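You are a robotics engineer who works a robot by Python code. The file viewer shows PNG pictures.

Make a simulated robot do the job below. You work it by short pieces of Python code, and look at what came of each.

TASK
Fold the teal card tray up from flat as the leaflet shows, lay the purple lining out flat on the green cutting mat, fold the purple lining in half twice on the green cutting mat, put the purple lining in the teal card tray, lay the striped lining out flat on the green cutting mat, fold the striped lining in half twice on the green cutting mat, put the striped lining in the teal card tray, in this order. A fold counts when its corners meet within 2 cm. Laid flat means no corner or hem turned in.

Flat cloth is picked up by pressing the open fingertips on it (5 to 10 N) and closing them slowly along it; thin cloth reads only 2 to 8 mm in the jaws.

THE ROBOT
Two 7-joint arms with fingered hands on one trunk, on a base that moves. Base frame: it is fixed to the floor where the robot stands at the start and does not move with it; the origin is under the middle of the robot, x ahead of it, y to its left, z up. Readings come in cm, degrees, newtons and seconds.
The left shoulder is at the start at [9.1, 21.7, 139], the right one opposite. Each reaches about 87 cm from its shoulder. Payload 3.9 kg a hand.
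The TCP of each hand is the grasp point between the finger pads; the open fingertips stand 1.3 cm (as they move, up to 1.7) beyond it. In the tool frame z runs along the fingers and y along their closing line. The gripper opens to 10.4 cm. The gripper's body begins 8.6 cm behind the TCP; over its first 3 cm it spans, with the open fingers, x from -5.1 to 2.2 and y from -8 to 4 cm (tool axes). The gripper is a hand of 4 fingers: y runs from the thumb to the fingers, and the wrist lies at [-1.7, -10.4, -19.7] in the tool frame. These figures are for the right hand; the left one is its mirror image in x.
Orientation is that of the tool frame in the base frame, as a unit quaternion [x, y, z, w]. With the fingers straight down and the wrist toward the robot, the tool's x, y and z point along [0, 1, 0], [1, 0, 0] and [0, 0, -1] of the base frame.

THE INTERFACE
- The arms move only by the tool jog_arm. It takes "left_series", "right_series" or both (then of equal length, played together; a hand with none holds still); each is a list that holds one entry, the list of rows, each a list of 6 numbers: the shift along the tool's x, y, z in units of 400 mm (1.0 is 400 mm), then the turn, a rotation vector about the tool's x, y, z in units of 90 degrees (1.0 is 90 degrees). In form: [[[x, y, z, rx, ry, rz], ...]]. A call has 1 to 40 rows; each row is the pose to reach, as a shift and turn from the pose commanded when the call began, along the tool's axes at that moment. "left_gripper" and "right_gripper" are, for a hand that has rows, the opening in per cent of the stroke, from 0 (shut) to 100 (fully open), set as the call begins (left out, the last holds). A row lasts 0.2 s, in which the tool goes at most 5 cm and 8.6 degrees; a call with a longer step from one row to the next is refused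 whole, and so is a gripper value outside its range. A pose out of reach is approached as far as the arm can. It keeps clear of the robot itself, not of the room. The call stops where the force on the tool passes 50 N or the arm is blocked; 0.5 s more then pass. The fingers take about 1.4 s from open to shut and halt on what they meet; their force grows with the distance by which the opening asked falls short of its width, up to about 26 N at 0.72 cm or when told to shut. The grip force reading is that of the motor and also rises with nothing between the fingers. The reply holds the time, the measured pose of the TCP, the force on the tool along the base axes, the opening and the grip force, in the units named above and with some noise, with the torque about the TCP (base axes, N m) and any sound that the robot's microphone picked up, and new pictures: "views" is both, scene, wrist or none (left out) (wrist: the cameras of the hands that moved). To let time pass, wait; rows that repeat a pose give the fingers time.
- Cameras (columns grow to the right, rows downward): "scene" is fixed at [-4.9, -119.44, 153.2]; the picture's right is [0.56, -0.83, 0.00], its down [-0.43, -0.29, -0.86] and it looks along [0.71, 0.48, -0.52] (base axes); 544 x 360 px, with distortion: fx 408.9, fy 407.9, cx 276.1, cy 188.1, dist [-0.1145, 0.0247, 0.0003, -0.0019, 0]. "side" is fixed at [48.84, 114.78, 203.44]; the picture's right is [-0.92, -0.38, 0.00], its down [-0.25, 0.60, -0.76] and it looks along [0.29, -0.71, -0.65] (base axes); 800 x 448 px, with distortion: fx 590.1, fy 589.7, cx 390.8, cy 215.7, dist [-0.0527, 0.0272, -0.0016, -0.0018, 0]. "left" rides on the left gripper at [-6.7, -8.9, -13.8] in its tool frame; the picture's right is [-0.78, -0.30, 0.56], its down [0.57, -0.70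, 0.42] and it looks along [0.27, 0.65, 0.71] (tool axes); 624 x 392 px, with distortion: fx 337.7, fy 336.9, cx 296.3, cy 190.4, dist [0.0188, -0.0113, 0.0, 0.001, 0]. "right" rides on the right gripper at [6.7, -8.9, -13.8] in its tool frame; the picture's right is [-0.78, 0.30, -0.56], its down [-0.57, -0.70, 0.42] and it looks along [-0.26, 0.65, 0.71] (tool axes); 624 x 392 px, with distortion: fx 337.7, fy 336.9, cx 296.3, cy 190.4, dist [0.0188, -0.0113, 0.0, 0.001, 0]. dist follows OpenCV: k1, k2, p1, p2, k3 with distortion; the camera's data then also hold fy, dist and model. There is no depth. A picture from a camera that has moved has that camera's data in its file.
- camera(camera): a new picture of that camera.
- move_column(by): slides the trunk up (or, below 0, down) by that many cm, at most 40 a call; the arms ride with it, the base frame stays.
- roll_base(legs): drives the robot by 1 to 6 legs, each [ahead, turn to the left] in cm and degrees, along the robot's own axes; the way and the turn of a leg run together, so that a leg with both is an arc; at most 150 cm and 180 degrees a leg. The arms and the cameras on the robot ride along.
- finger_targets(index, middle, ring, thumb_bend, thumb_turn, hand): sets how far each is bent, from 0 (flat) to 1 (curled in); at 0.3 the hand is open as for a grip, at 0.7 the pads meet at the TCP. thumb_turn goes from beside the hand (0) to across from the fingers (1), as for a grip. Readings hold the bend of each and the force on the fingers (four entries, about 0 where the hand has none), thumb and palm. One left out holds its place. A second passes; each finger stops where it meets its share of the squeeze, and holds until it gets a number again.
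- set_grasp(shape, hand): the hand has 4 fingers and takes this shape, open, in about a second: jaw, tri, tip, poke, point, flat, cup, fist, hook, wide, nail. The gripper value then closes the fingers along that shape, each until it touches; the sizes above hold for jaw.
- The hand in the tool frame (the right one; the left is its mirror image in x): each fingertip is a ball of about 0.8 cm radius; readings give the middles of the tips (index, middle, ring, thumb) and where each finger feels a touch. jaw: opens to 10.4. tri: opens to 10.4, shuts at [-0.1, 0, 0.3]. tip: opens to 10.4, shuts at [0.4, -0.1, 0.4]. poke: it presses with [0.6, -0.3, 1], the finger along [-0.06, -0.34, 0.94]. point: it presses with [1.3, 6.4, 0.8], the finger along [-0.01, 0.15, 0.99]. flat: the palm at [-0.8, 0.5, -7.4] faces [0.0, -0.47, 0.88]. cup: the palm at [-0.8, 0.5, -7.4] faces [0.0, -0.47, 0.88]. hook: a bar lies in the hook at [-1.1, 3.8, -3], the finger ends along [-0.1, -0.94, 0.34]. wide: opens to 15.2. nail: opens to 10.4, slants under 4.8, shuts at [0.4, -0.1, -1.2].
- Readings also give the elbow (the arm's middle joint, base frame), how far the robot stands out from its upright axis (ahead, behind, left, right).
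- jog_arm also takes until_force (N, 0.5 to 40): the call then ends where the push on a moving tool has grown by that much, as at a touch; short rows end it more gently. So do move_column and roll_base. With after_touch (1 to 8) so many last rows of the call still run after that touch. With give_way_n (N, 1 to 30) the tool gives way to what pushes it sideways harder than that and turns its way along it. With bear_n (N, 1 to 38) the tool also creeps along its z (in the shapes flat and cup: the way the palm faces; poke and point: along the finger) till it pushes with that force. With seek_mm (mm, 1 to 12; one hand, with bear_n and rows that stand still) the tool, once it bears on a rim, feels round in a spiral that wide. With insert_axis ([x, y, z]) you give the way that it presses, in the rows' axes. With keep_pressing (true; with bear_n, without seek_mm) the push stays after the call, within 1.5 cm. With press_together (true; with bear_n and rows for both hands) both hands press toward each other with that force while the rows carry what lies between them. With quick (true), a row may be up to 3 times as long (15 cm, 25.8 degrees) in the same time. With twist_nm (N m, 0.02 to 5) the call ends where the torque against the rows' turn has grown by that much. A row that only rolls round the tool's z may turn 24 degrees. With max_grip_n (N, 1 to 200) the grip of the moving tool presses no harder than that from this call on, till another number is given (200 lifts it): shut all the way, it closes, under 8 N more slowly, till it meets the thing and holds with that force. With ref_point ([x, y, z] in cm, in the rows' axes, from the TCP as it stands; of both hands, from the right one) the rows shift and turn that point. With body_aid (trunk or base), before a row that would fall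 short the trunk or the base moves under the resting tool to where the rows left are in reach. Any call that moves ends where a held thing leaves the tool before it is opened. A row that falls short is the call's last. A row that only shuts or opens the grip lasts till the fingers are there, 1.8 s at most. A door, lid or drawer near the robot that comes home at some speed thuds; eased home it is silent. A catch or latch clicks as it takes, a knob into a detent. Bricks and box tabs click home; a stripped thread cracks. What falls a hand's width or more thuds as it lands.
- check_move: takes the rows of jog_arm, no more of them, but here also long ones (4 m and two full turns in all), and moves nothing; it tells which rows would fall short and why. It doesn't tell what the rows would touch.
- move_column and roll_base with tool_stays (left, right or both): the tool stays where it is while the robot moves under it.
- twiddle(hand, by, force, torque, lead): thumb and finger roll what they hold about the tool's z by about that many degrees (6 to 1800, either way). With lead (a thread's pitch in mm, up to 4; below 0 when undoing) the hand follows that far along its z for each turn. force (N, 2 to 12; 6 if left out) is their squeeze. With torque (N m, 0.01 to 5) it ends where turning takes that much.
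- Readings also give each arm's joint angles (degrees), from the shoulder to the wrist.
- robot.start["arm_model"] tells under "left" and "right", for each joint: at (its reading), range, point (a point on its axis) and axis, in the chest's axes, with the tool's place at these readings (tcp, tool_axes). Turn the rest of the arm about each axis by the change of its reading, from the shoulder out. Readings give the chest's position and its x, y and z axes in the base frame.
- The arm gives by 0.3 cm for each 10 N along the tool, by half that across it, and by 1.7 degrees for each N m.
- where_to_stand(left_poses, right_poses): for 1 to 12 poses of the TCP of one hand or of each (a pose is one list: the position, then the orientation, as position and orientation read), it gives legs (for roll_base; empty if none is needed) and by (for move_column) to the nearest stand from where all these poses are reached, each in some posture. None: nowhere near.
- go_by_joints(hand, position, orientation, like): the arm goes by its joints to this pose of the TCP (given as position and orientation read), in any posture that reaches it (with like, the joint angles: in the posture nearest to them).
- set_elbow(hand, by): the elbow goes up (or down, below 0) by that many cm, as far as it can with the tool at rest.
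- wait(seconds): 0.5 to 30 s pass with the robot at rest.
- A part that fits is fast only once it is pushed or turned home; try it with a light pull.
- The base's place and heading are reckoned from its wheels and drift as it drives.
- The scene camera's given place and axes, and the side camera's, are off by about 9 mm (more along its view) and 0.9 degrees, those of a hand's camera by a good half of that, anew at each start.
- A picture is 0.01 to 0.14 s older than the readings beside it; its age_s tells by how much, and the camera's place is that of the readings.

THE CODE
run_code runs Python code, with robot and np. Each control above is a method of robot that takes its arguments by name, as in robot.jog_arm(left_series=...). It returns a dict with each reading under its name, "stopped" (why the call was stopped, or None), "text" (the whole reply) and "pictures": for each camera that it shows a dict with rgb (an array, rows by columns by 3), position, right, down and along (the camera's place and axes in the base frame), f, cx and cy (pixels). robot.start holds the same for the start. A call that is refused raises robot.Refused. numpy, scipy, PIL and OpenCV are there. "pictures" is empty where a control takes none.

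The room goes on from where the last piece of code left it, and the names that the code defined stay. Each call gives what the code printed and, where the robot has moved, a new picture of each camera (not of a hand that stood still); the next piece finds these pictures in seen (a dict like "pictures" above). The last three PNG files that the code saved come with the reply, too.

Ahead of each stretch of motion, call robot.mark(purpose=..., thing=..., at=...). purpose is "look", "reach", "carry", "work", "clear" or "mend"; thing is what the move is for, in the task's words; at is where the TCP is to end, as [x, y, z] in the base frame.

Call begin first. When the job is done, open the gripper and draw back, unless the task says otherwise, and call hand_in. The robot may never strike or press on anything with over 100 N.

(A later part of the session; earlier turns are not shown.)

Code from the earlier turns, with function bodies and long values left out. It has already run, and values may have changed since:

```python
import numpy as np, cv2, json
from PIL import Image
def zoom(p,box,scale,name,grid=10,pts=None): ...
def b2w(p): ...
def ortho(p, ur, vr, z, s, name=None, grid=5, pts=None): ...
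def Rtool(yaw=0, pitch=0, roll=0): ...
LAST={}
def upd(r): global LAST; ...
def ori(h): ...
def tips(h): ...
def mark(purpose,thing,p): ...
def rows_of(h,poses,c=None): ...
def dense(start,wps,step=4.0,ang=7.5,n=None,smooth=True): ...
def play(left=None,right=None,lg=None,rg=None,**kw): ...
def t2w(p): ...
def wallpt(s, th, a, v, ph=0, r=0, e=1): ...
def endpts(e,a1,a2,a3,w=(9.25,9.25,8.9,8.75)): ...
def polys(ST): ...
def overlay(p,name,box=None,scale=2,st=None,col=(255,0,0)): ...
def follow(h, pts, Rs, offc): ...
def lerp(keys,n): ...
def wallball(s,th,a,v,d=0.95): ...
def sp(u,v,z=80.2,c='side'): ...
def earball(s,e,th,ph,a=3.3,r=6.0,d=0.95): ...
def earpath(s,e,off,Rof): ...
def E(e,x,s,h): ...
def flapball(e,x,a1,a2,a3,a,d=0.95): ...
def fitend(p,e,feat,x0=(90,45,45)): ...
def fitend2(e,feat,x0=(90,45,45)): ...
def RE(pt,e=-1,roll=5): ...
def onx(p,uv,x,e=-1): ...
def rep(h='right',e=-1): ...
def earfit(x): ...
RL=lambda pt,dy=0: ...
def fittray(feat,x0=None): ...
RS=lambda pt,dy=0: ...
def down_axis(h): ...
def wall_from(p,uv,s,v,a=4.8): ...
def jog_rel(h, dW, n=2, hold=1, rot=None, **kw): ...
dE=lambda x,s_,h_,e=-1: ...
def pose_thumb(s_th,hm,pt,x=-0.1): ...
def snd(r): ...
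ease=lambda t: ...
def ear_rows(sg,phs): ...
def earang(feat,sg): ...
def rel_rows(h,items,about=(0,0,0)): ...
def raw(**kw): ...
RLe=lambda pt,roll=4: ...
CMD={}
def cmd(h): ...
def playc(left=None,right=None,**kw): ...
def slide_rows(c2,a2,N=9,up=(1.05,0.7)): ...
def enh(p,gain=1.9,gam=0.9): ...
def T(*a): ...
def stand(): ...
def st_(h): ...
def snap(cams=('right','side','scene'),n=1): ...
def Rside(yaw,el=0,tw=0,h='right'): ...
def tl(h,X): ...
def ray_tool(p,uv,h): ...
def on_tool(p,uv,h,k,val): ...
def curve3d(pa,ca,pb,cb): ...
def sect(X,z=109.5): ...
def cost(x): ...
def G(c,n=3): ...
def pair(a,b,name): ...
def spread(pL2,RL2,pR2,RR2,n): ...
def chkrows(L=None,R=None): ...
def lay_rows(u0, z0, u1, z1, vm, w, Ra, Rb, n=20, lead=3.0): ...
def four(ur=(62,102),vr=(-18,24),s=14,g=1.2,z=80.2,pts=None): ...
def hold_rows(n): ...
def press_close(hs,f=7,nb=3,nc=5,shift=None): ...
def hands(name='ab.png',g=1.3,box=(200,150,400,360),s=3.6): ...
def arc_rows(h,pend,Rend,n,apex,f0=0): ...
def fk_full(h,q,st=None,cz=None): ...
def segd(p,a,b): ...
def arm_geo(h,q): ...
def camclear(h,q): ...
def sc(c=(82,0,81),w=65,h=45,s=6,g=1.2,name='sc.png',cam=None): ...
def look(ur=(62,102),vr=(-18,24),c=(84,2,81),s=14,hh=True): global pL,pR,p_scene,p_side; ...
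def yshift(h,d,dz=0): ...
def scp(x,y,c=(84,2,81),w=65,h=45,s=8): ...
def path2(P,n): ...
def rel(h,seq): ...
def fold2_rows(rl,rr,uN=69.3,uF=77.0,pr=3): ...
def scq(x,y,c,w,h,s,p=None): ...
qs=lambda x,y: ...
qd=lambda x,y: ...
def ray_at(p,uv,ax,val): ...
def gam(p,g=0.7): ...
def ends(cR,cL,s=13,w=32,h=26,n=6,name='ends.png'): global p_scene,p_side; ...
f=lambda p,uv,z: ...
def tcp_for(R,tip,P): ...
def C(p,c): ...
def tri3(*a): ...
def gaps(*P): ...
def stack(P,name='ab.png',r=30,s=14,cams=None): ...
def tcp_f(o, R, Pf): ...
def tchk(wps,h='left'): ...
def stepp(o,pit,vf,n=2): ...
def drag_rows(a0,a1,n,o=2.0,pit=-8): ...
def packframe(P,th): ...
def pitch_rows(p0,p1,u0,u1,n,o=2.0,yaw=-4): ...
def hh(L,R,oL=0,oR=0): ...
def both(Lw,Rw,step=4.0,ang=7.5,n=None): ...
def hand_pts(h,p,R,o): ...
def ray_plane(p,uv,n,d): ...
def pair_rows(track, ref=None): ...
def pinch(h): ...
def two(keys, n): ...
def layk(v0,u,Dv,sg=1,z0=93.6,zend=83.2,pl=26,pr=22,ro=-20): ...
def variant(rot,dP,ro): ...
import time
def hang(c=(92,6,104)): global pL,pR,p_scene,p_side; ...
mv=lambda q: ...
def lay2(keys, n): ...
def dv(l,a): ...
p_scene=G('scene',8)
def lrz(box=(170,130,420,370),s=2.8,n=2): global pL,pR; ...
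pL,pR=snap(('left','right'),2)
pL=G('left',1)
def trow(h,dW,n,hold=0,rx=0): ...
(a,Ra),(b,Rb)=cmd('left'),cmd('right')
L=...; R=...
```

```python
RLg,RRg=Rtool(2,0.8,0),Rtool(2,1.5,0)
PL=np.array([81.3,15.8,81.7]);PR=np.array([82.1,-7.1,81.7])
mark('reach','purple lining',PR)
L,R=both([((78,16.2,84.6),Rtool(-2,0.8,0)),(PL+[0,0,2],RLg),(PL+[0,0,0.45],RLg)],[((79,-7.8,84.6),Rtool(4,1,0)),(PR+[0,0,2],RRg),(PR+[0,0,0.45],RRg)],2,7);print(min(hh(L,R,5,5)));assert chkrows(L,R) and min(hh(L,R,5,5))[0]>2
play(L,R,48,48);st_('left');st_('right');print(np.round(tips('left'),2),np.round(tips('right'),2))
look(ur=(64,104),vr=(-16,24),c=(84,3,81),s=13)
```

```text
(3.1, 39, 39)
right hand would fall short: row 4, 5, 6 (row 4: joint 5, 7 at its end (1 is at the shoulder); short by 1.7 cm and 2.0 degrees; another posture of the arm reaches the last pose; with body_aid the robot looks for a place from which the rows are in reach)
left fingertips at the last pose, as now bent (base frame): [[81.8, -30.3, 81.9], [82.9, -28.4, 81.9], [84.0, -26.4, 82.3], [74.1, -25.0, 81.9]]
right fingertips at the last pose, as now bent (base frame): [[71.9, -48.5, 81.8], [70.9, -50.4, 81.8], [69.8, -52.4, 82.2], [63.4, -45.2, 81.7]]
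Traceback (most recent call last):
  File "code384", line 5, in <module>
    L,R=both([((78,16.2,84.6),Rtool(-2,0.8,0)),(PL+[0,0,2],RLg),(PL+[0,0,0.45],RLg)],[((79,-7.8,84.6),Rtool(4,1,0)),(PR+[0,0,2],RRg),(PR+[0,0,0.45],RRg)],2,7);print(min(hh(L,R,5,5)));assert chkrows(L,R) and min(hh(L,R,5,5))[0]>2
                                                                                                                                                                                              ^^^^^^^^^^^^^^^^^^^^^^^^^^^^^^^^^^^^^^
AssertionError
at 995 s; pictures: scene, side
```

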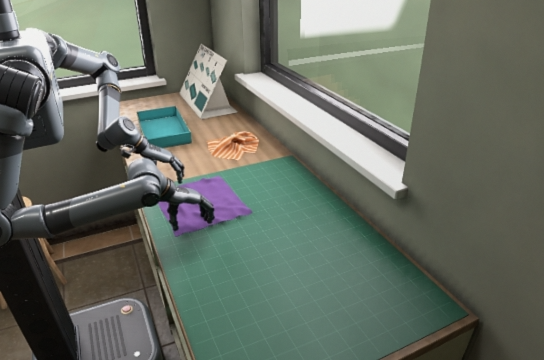

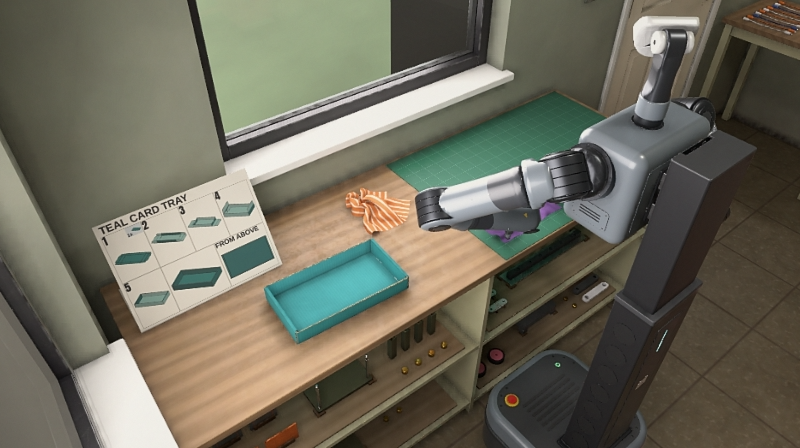

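```python
print(LAST['left_joint angles'],LAST['right_joint angles'],b2w(LAST['left_elbow']),b2w(LAST['right_elbow']))
print(np.round(robot.start['arm_model']['right']['range'],0).tolist(),np.round(robot.start['arm_model']['left']['range'],0).tolist())
for yw in (4,6,8,12):
    RRg=Rtool(yw,1.5,0)
    R=dense(cmd('right'),[((79,-7.8,84.6),Rtool(yw+2,1,0)),(PR+[0,0,2],RRg),(PR,RRg),(PR+[3,0,12],RRg),(PR+[-13,0,1],Rtool(yw,32,0))],2.5,7)
    t=robot.check_move(right_series=[rows_of('right',R)])['text'];print(yw,[l[:200] for l in t.split('\n') if 'short' in l])
```

```text
[49.7, 50.6, -104.9, 126.0, -2.4, -73.7, 107.9] [-28.7, 13.0, 2.4, 123.8, -157.0, 58.2, 166.7] [ 62.13365982  52.07261581 116.23      ] [ 29.01995013 -15.64602808 102.        ]
[[-66.0, 170.0], [-23.0, 147.0], [-147.0, 147.0], [2.0, 144.0], [-164.0, 164.0], [-115.0, 115.0], [-172.0, 172.0]] [[-66.0, 170.0], [-23.0, 147.0], [-147.0, 147.0], [2.0, 144.0], [-164.0, 164.0], [-115.0, 115.0], [-172.0, 172.0]]
4 ['right hand would fall short: row 4, 5, 6, 7, 8, 9, 10 (row 4: joint 5, 7 at its end (1 is at the shoulder); short by 2.0 cm and 2.0 degrees; another posture of the arm reaches the last pose; with body']
6 []
8 []
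12 []
at 995 s; pictures: scene, side
```

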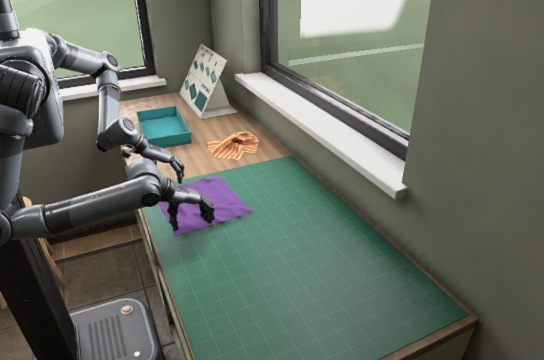

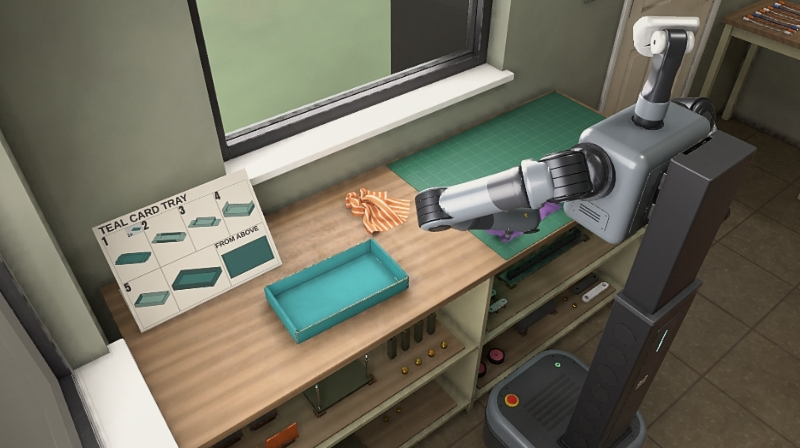

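```python
RLg,RRg=Rtool(-2,0.8,0),Rtool(8,1.5,0)
mark('reach','purple lining',PR)
L,R=both([((78,16.2,84.6),Rtool(-4,0.8,0)),(PL+[0,0,2],RLg),(PL+[0,0,0.45],RLg)],[((79,-7.8,84.6),Rtool(10,1,0)),(PR+[0,0,2],RRg),(PR+[0,0,0.45],RRg)],2,7);print(min(hh(L,R,5,5)));assert chkrows(L,R) and min(hh(L,R,5,5))[0]>2
play(L,R,48,48);st_('left');st_('right');print(np.round(tips('left'),2),np.round(tips('right'),2),LAST['right_joint angles'])
look(ur=(64,104),vr=(-16,24),c=(84,3,81),s=13)
```

```text
(5.0, 39, 39)
  > stops so far: 2, the hardest at 80 N
left 997.0 None p [81.17 15.74 82.14] F [0.7 0.  0.3] open 4.93 grip 0.0 ff [0.0, 0.1, 0.1, 0.1, 0.0, 0.1] bend [0.51, 0.51, 0.51, 0.5, 1.0]
right 997.0 None p [82.18 -7.14 82.12] F [-0.2  0.3 -0.3] open 4.9 grip 0.1 ff [0.1, 0.0, 0.0, 0.1, 0.1, 0.0] bend [0.51, 0.51, 0.51, 0.51, 1.0]
[[84.46 14.63 81.73]
 [84.48 16.66 81.81]
 [84.52 18.78 82.1 ]
 [77.89 15.86 81.84]] [[85.17 -5.7  81.75]
 [85.53 -7.82 81.83]
 [85.85 -9.79 82.24]
 [78.82 -7.63 81.66]] [-13.0, 9.3, 1.2, 109.9, -163.1, 59.6, 168.6]
at 997 s; pictures: scene, right, left, side, four.png, sc.png
```

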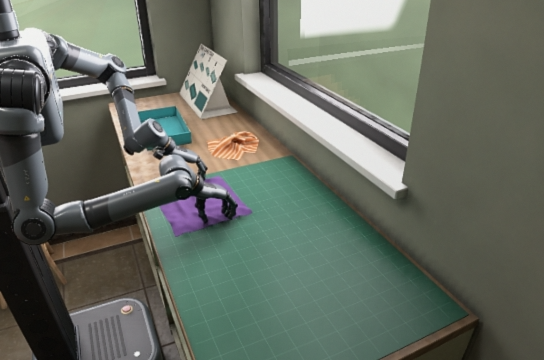

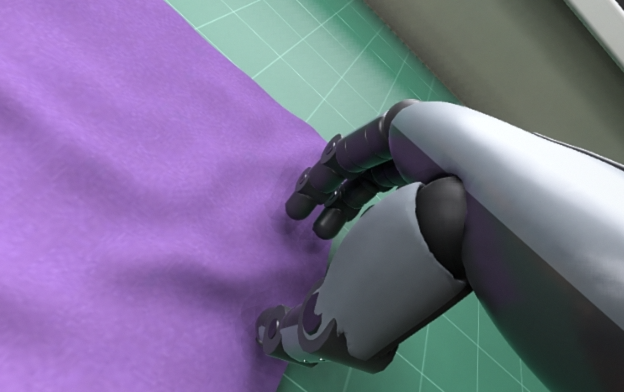

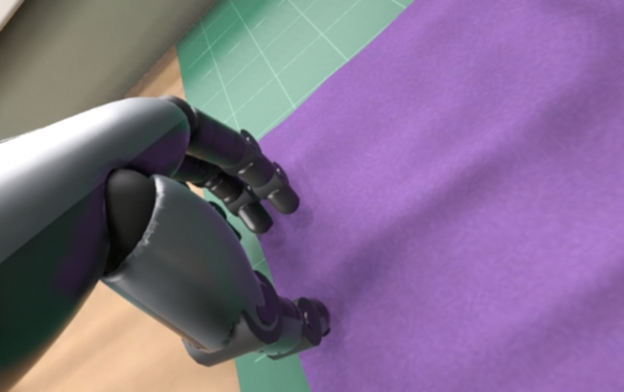

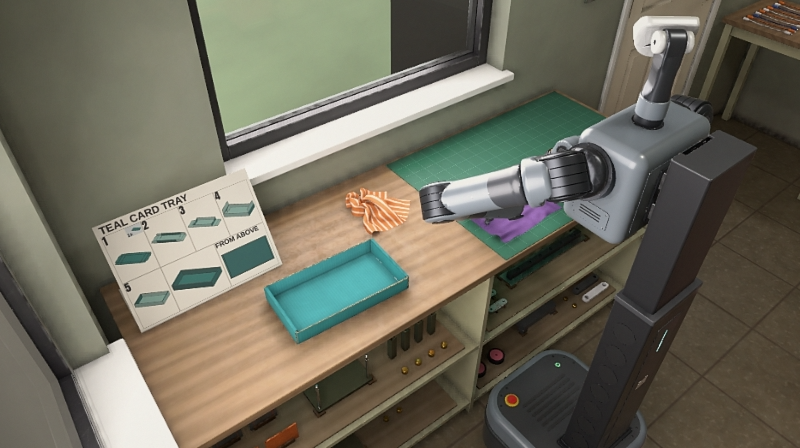

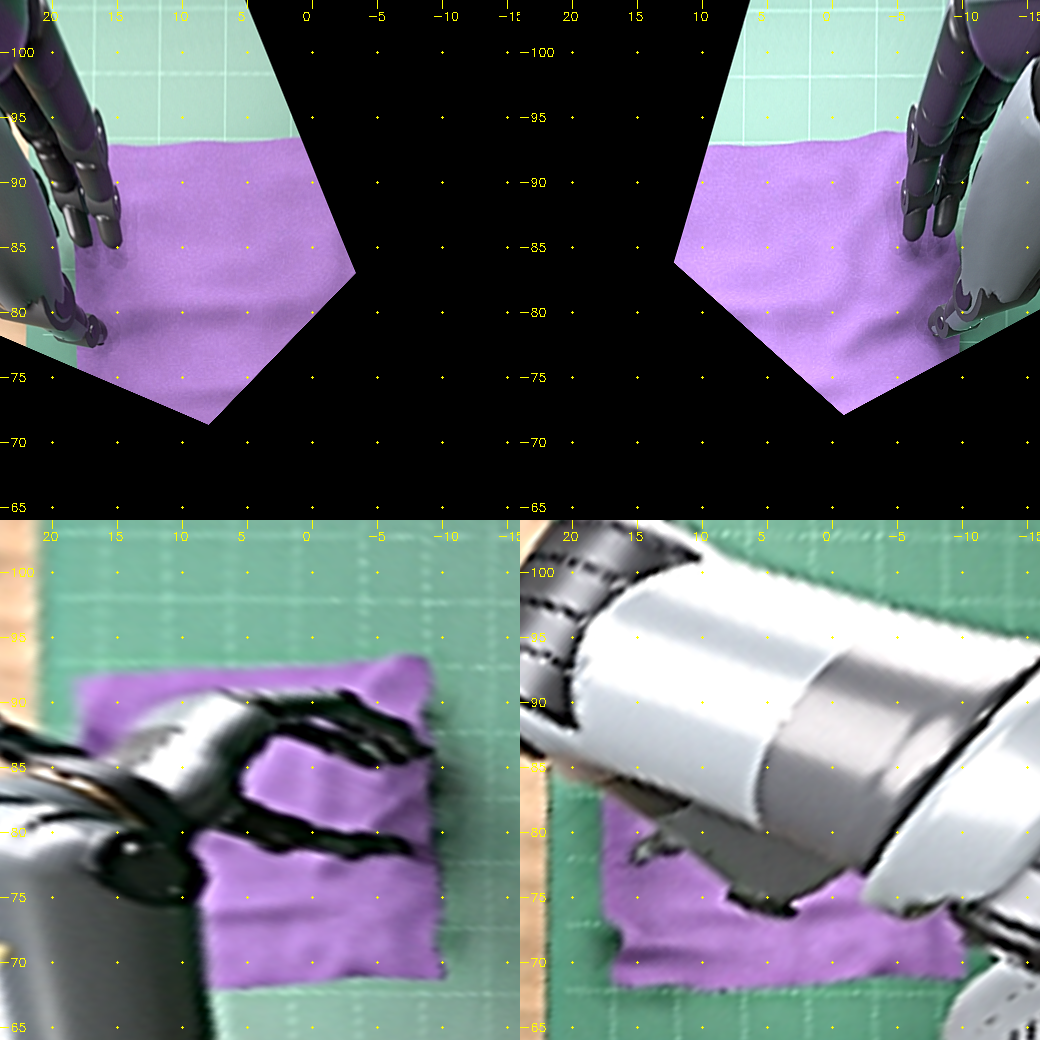

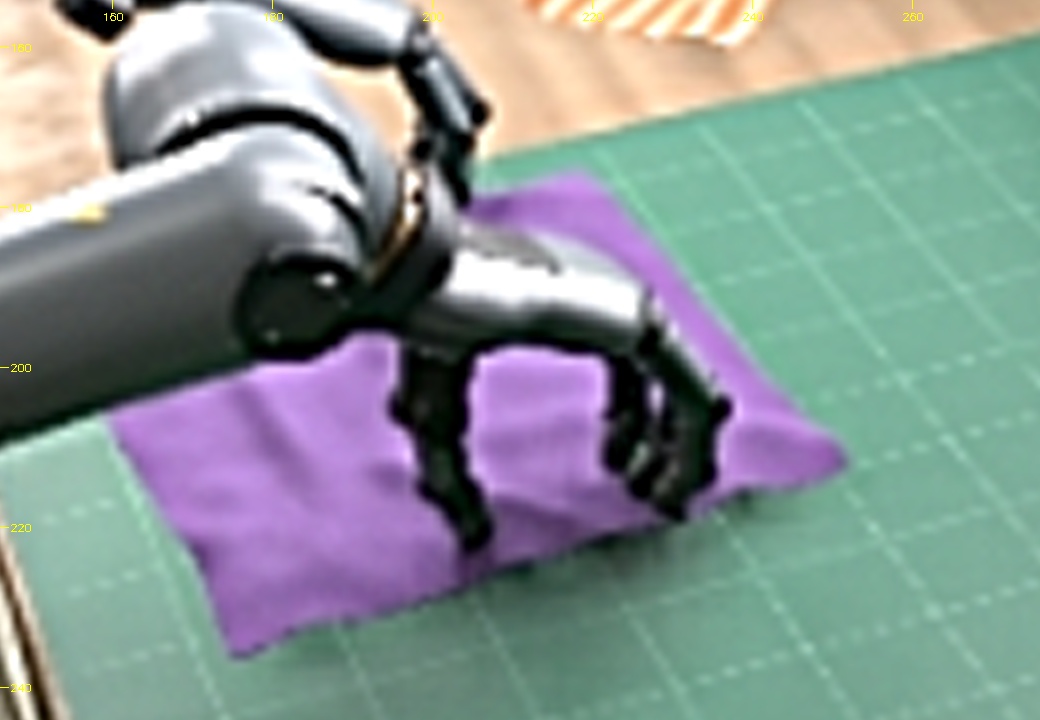

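```python
mark('work','purple lining',(85,-7,93.5))
raw(left_series=trow('left',(0.1,0,-0.3),1,3,-0.7),right_series=trow('right',(0,0,-0.3),1,3,0.3),bear_n=7);st_('left');st_('right')
print(np.round(tips('left')[:,2],2),np.round(tips('right')[:,2],2))
raw(left_series=hold_rows(5),right_series=hold_rows(5),left_gripper=0.,right_gripper=0.,bear_n=7);st_('left');st_('right')
CMD['left']=CMD['right']=None
look(ur=(64,104),vr=(-16,24),c=(84,3,81),s=13)
```

```text
> stops so far: 2, the hardest at 80 N
left 998.3 None p [81.28 15.72 81.66] F [ 0.  -0.2  7.4] open 5.0 grip 0.0 ff [0.0, 0.0, 0.1, 0.0, 1.7, 0.1] bend [0.51, 0.51, 0.51, 0.51, 1.0]
right 998.3 None p [82.08 -7.2  81.72] F [-0.2 -0.8  6.8] open 4.93 grip 0.1 ff [0.1, 0.1, 0.0, 0.1, 0.1, 0.1] bend [0.51, 0.51, 0.51, 0.5, 1.0]
[81.29 81.37 81.66 81.31] [81.35 81.43 81.84 81.42]
  > stops so far: 2, the hardest at 80 N
left 1000.0 None p [81.19 15.75 81.62] F [-0.7 -0.3  4.6] open 1.43 grip 0.0 ff [0.1, 0.1, 0.0, 0.0, 2.7, 0.0] bend [0.67, 0.69, 0.69, 0.61, 1.0]
right 1000.0 None p [82.05 -7.15 81.65] F [-2.3 -0.6  7.3] open 0.81 grip 0.2 ff [0.0, 0.1, 0.1, 0.0, 0.1, 0.0] bend [0.68, 0.7, 0.69, 0.64, 1.0]
at 1001 s; pictures: scene, right, left, side, four.png, sc.png
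```

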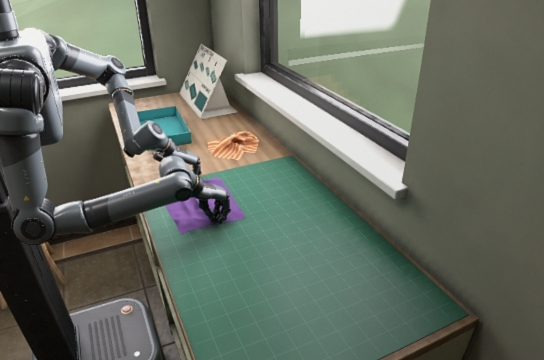

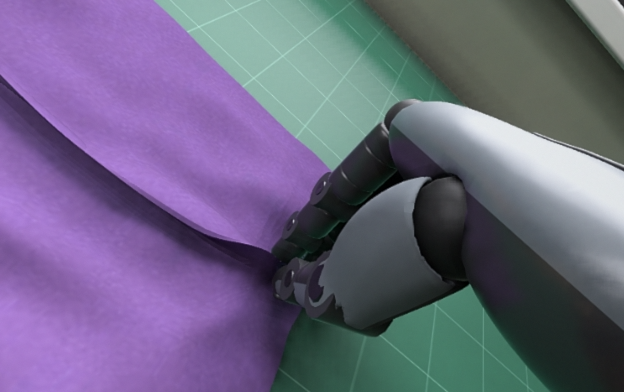

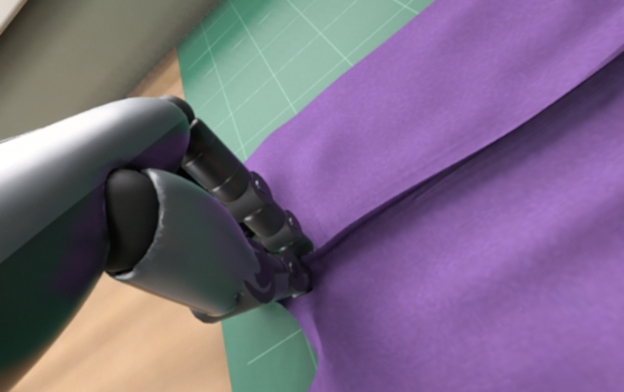

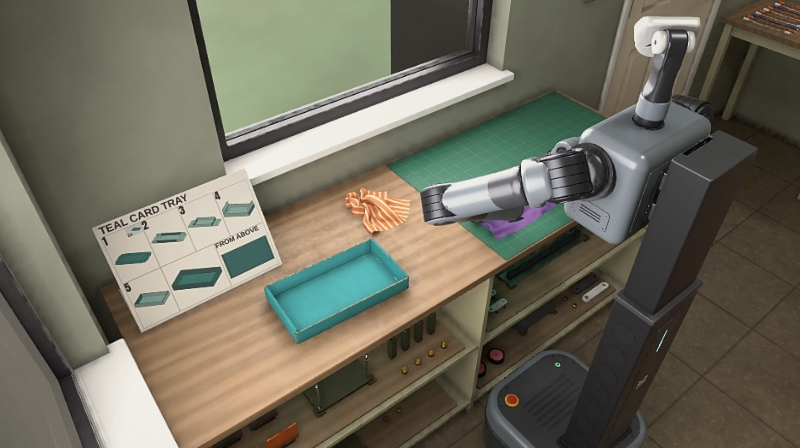

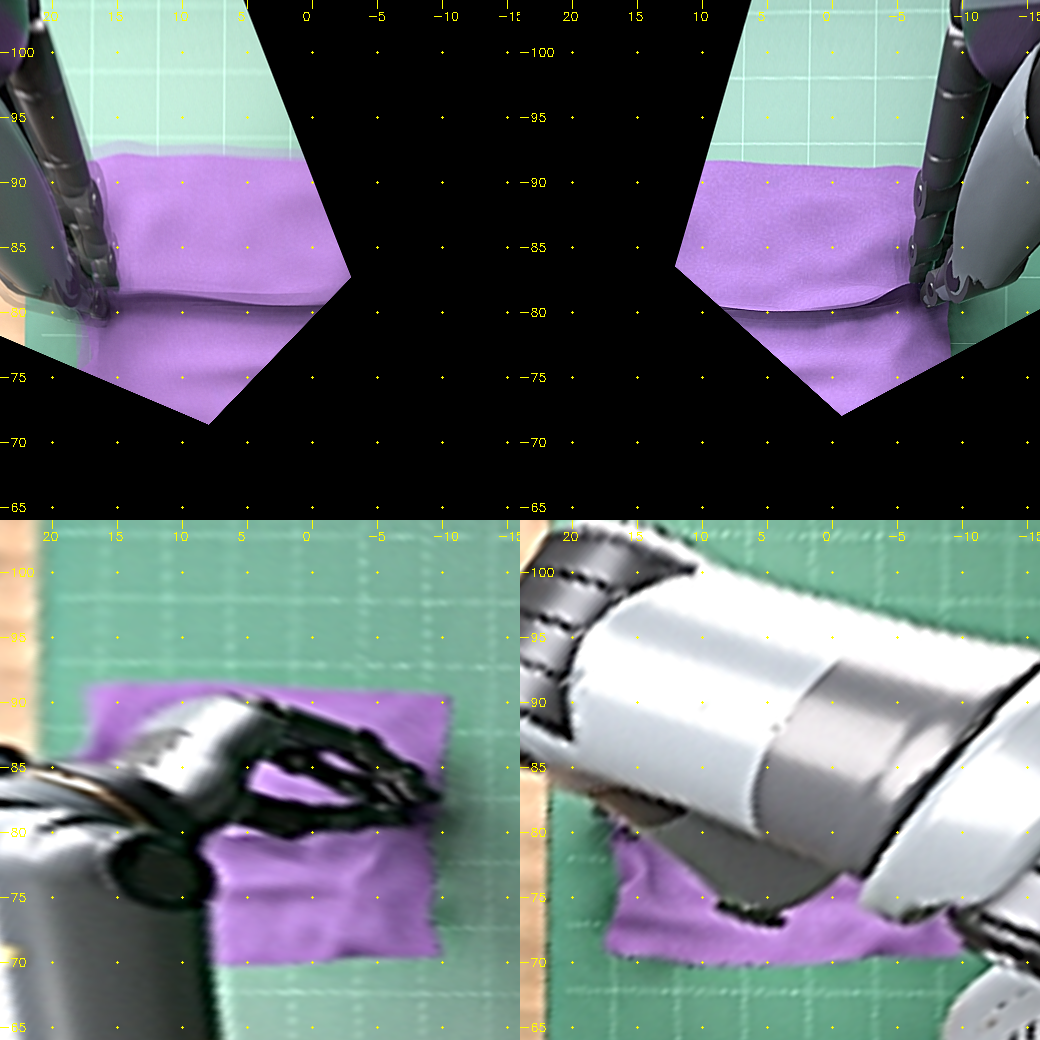

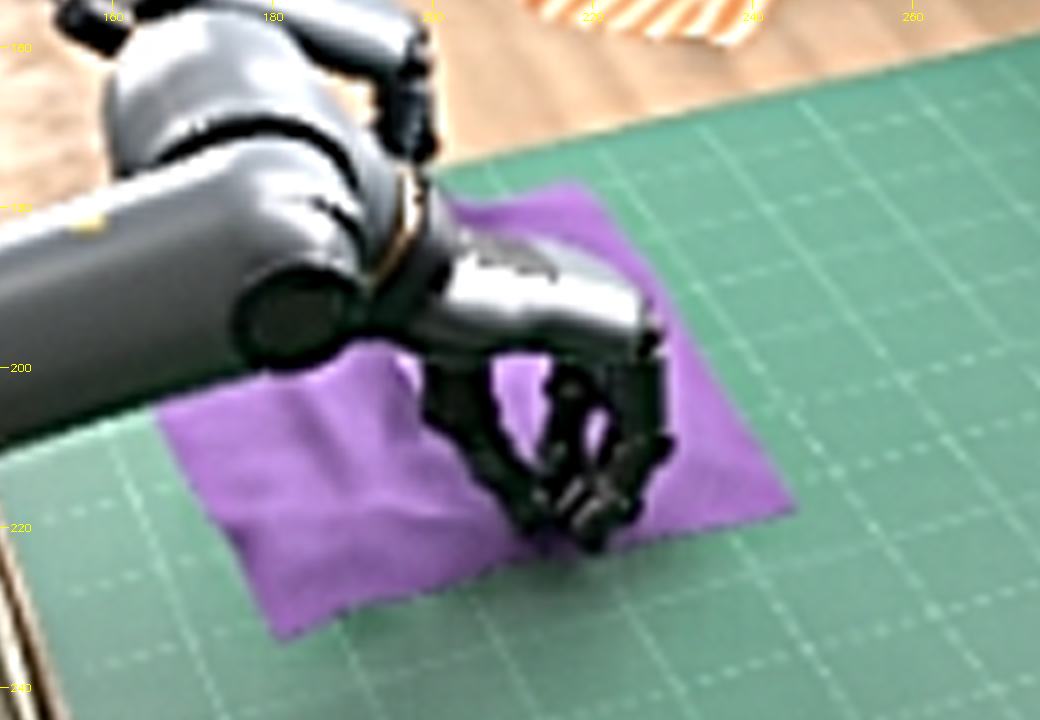

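```python
pL,pR,p_side,p_scene=snap(('left','right','side','scene'),4)
a=ortho(enh(p_scene,1.2),(64,98),(-16,24),80.4,16,None,5);b=ortho(enh(p_side,1.2),(64,98),(-16,24),80.4,16,None,5)
c=ortho(enh(pL,1.2),(64,98),(-16,24),80.4,16,None,5);d=ortho(enh(pR,1.2),(64,98),(-16,24),80.4,16,None,5)
Image.fromarray(np.vstack([np.hstack([c,d]),np.hstack([a,b])])).save('four.png')
upd(robot.camera(camera='left')) if False else None
print(np.round(tips('left'),2),np.round(tips('right'),2))
```

```text
[[82.45 14.96 81.25]
 [82.09 16.8  81.25]
 [82.3  18.69 81.64]
 [79.16 15.77 81.27]] [[82.9  -6.17 81.24]
 [82.94 -8.18 81.31]
 [83.36 -9.97 81.64]
 [80.08 -7.49 81.36]]
at 1001 s; pictures: four.png
```

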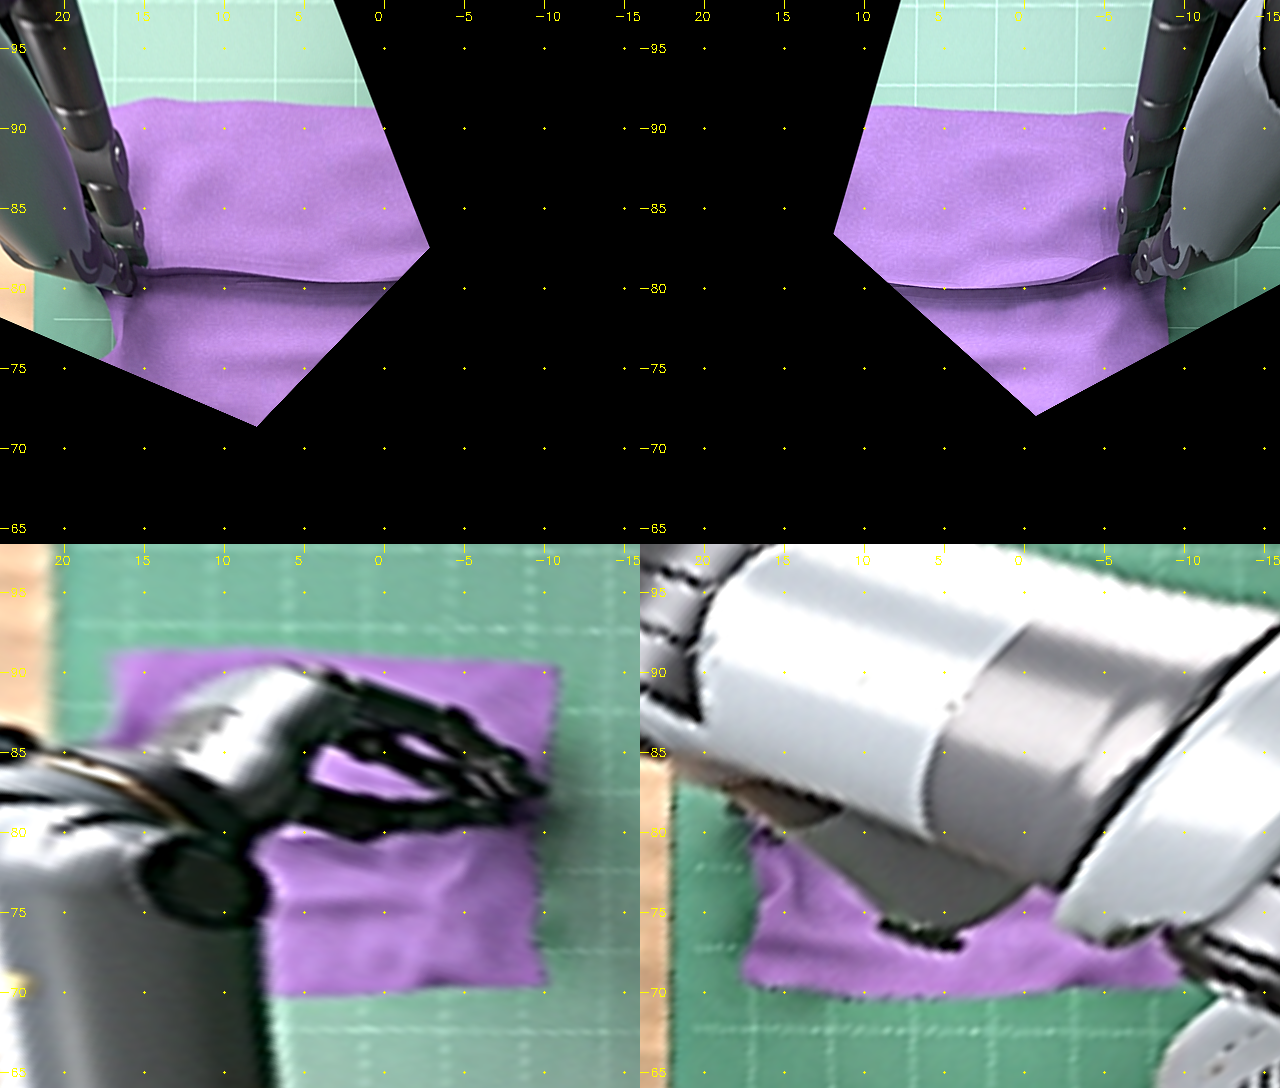

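```python
a,Ra=cmd('left');print(a)
RLg=Rtool(-2,0.3,0);PL=np.array([81.75,15.7,82.3])
mark('mend','purple lining',PL)
play([(np.array([81.3,15.7,82.1]),Ra),(np.array([81.5,15.7,82.3]),RLg),(PL,RLg)],None,34,None);st_('left');print(np.round(tips('left'),2))
pL,p_side,p_scene=snap(('left','side','scene'),3)
ims=[ortho(enh(p,1.2),(64,98),(0,24),80.4,18,None,5) for p in (pL,p_scene,p_side)]
Image.fromarray(np.hstack(ims)).save('four.png')
```

```text
[81.20172657 15.755745   81.4817695 ]
  > stops so far: 2, the hardest at 80 N
left 1002.5 None p [81.92 15.74 82.3 ] F [0.1 1.3 0.4] open 3.36 grip 0.0 ff [0.1, 0.1, 0.1, 0.1, 0.1, 0.0] bend [0.56, 0.57, 0.57, 0.6, 1.0]
[[84.49 14.75 81.94]
 [84.38 16.77 81.92]
 [84.56 18.81 82.21]
 [79.18 15.82 82.04]]
at 1002 s; pictures: scene, left, side, four.png
```

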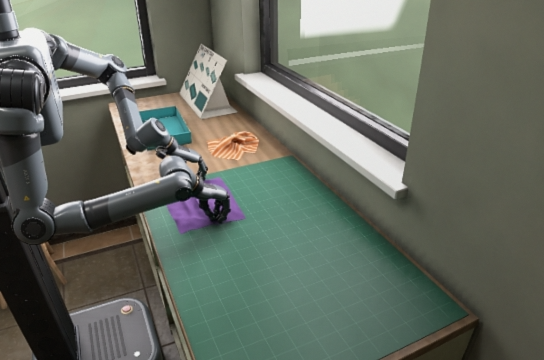

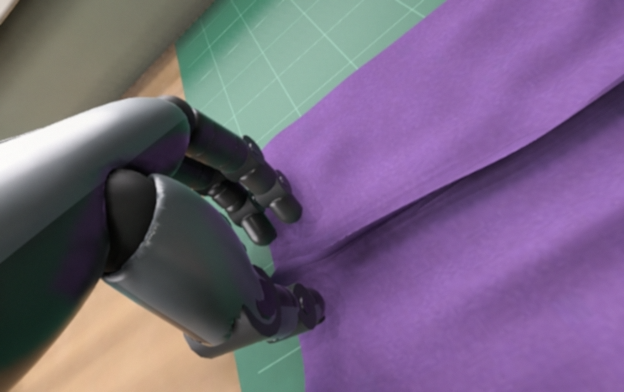

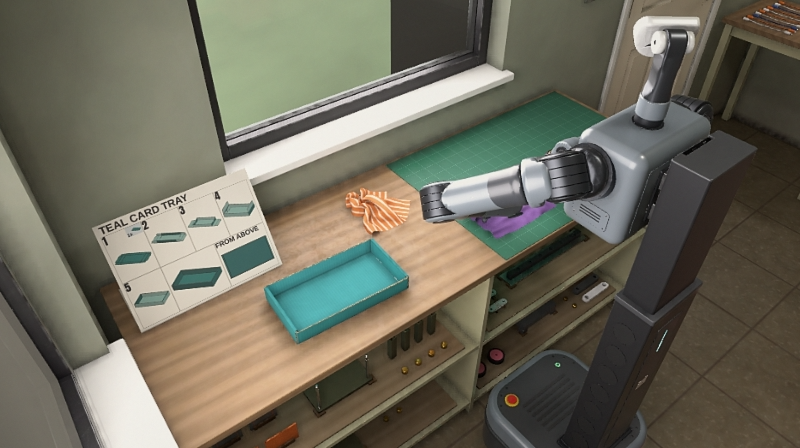

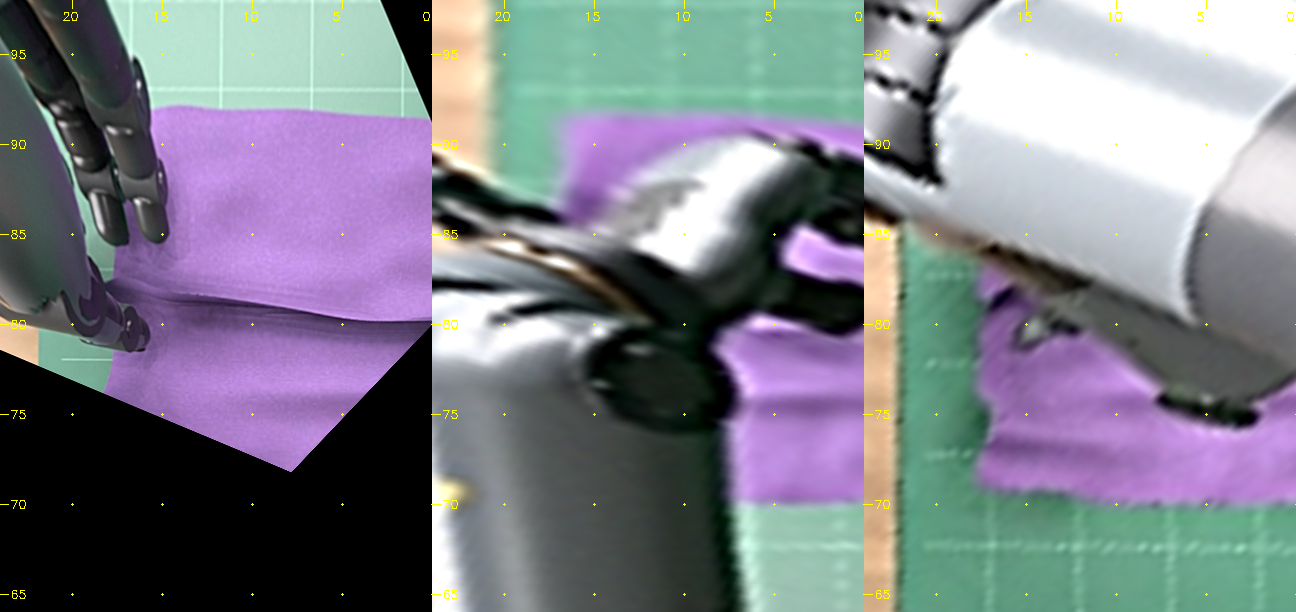

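```python
mark('work','purple lining',(85,-7,93.5))
raw(left_series=trow('left',(-0.1,-0.15,-0.45),1,3),bear_n=8);st_('left');print(np.round(tips('left'),2))
raw(left_series=hold_rows(5),left_gripper=0.,bear_n=8);st_('left');CMD['left']=None
time.sleep(0.5)
pL,p_side,p_scene=snap(('left','side','scene'),2)
ims=[ortho(enh(p,1.2),(64,98),(0,24),80.4,18,None,5) for p in (pL,p_scene,p_side)]
Image.fromarray(np.hstack(ims)).save('four.png');print(np.round(tips('left'),2))
```

```text
> stops so far: 2, the hardest at 80 N
left 1003.4 None p [81.77 15.61 81.47] F [ 0.   1.4 11.9] open 3.69 grip 0.1 ff [0.0, 0.1, 0.0, 0.0, 0.0, 0.1] bend [0.56, 0.57, 0.56, 0.55, 1.0]
[[84.32 14.61 81.11]
 [84.23 16.64 81.09]
 [84.47 18.64 81.39]
 [79.08 15.77 81.18]]
  > stops so far: 2, the hardest at 80 N
left 1004.9 None p [81.71 15.53 81.68] F [-1.6 -0.1  8.1] open 0.0 grip 0.0 ff [0.0, 0.0, 0.0, 0.1, 0.0, 0.0] bend [0.7, 0.71, 0.71, 0.7, 1.0]
[[82.25 14.8  81.1 ]
 [82.26 16.64 81.31]
 [82.04 18.52 81.58]
 [80.63 15.51 81.4 ]]
at 1006 s; pictures: scene, left, side, four.png
```

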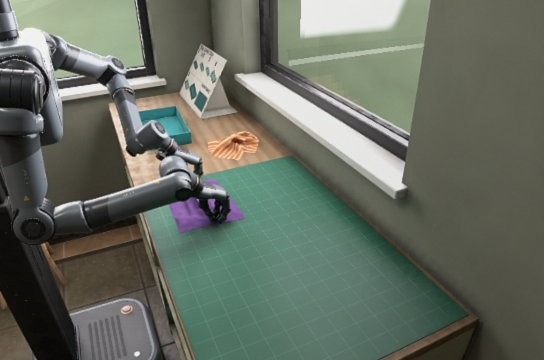

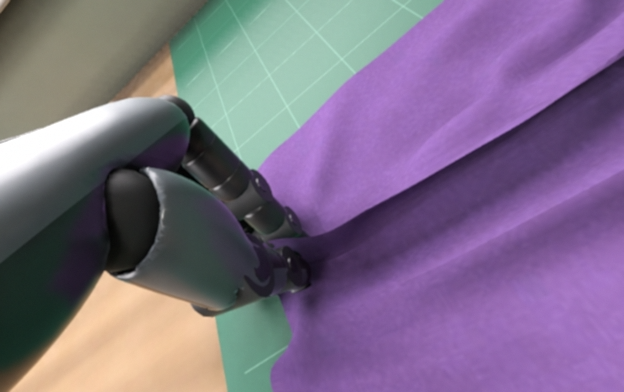

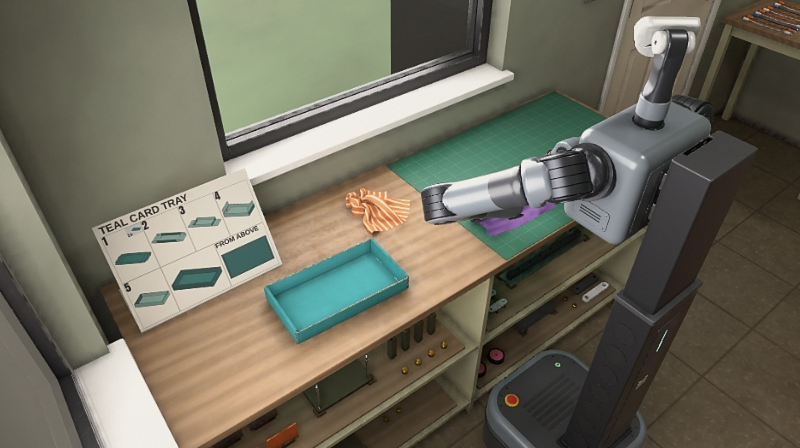

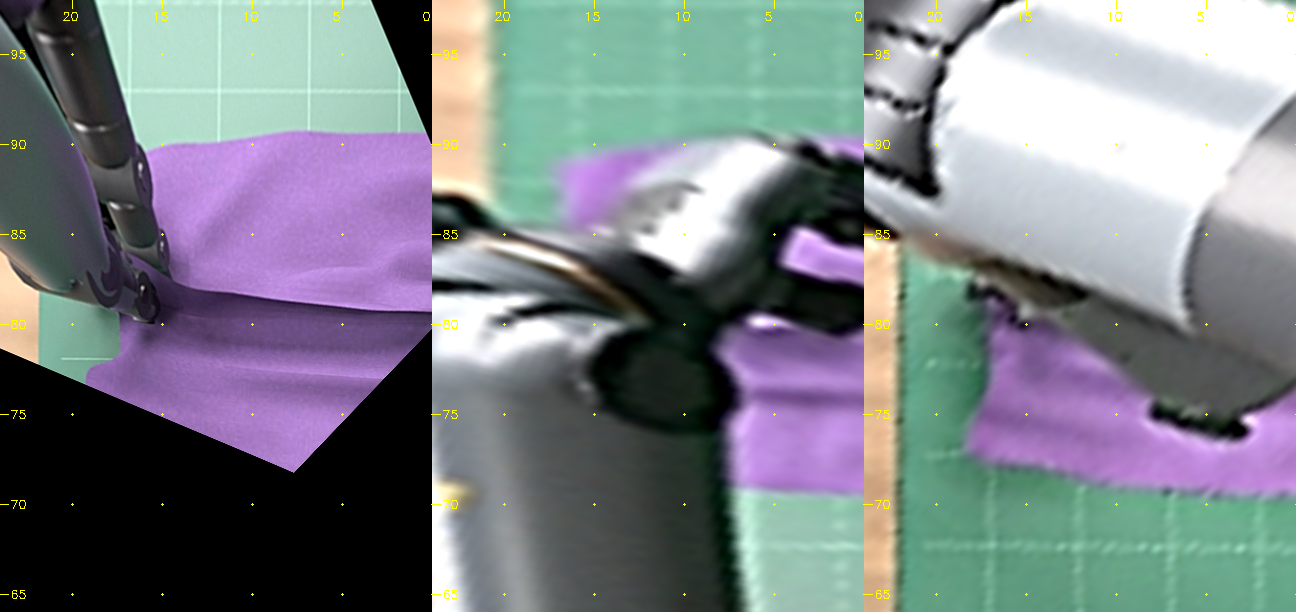

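```python
CMD['left']=CMD['right']=None
(a,Ra),(b,Rb)=cmd('left'),cmd('right');print(a,b)
RL1,RR1=Rtool(-2,2,0),Rtool(9,2,0)
L,R=both([(a+[0,0,2],Ra),((82.5,15.55,88),RL1),((85.6,15.55,93.0),RL1)],[(b+[0,0,2],Rb),((82.5,-7.15,88.8),RR1),((85.2,-7.15,94.4),RR1)],1.8,7);assert chkrows(L,R)
play(L,R,0,0);st_('left');st_('right')
time.sleep(1);pL,pR,p_side,p_scene=snap(('left','right','side','scene'),3)
sc((85,0,87),w=45,h=40,s=10,g=1.6)
Image.fromarray(np.hstack([gam(enh(pL,1.2),.8)['rgb'],gam(enh(pR,1.2),.8)['rgb']])).resize((1872,588)).save('lr.png')
```

```text
[81.73383805 15.5342423  81.43692163] [82.14346717 -7.06344707 81.53784917]
  > stops so far: 2, the hardest at 80 N
left 1007.8 None p [85.73 15.6  92.89] F [0.3 0.2 0. ] open 0.0 grip 26.1 ff [0.1, 0.0, 0.0, 0.0, 0.0, 0.0] bend [0.68, 0.71, 0.72, 0.7, 1.0]
right 1007.8 None p [85.18 -7.31 94.13] F [-0.3 -0.2 -0.2] open 0.01 grip 26.0 ff [0.0, 0.0, 0.0, 0.0, 0.1, 0.0] bend [0.7, 0.71, 0.72, 0.69, 1.0]
at 1008 s; pictures: scene, right, left, side, sc.png, lr.png
```

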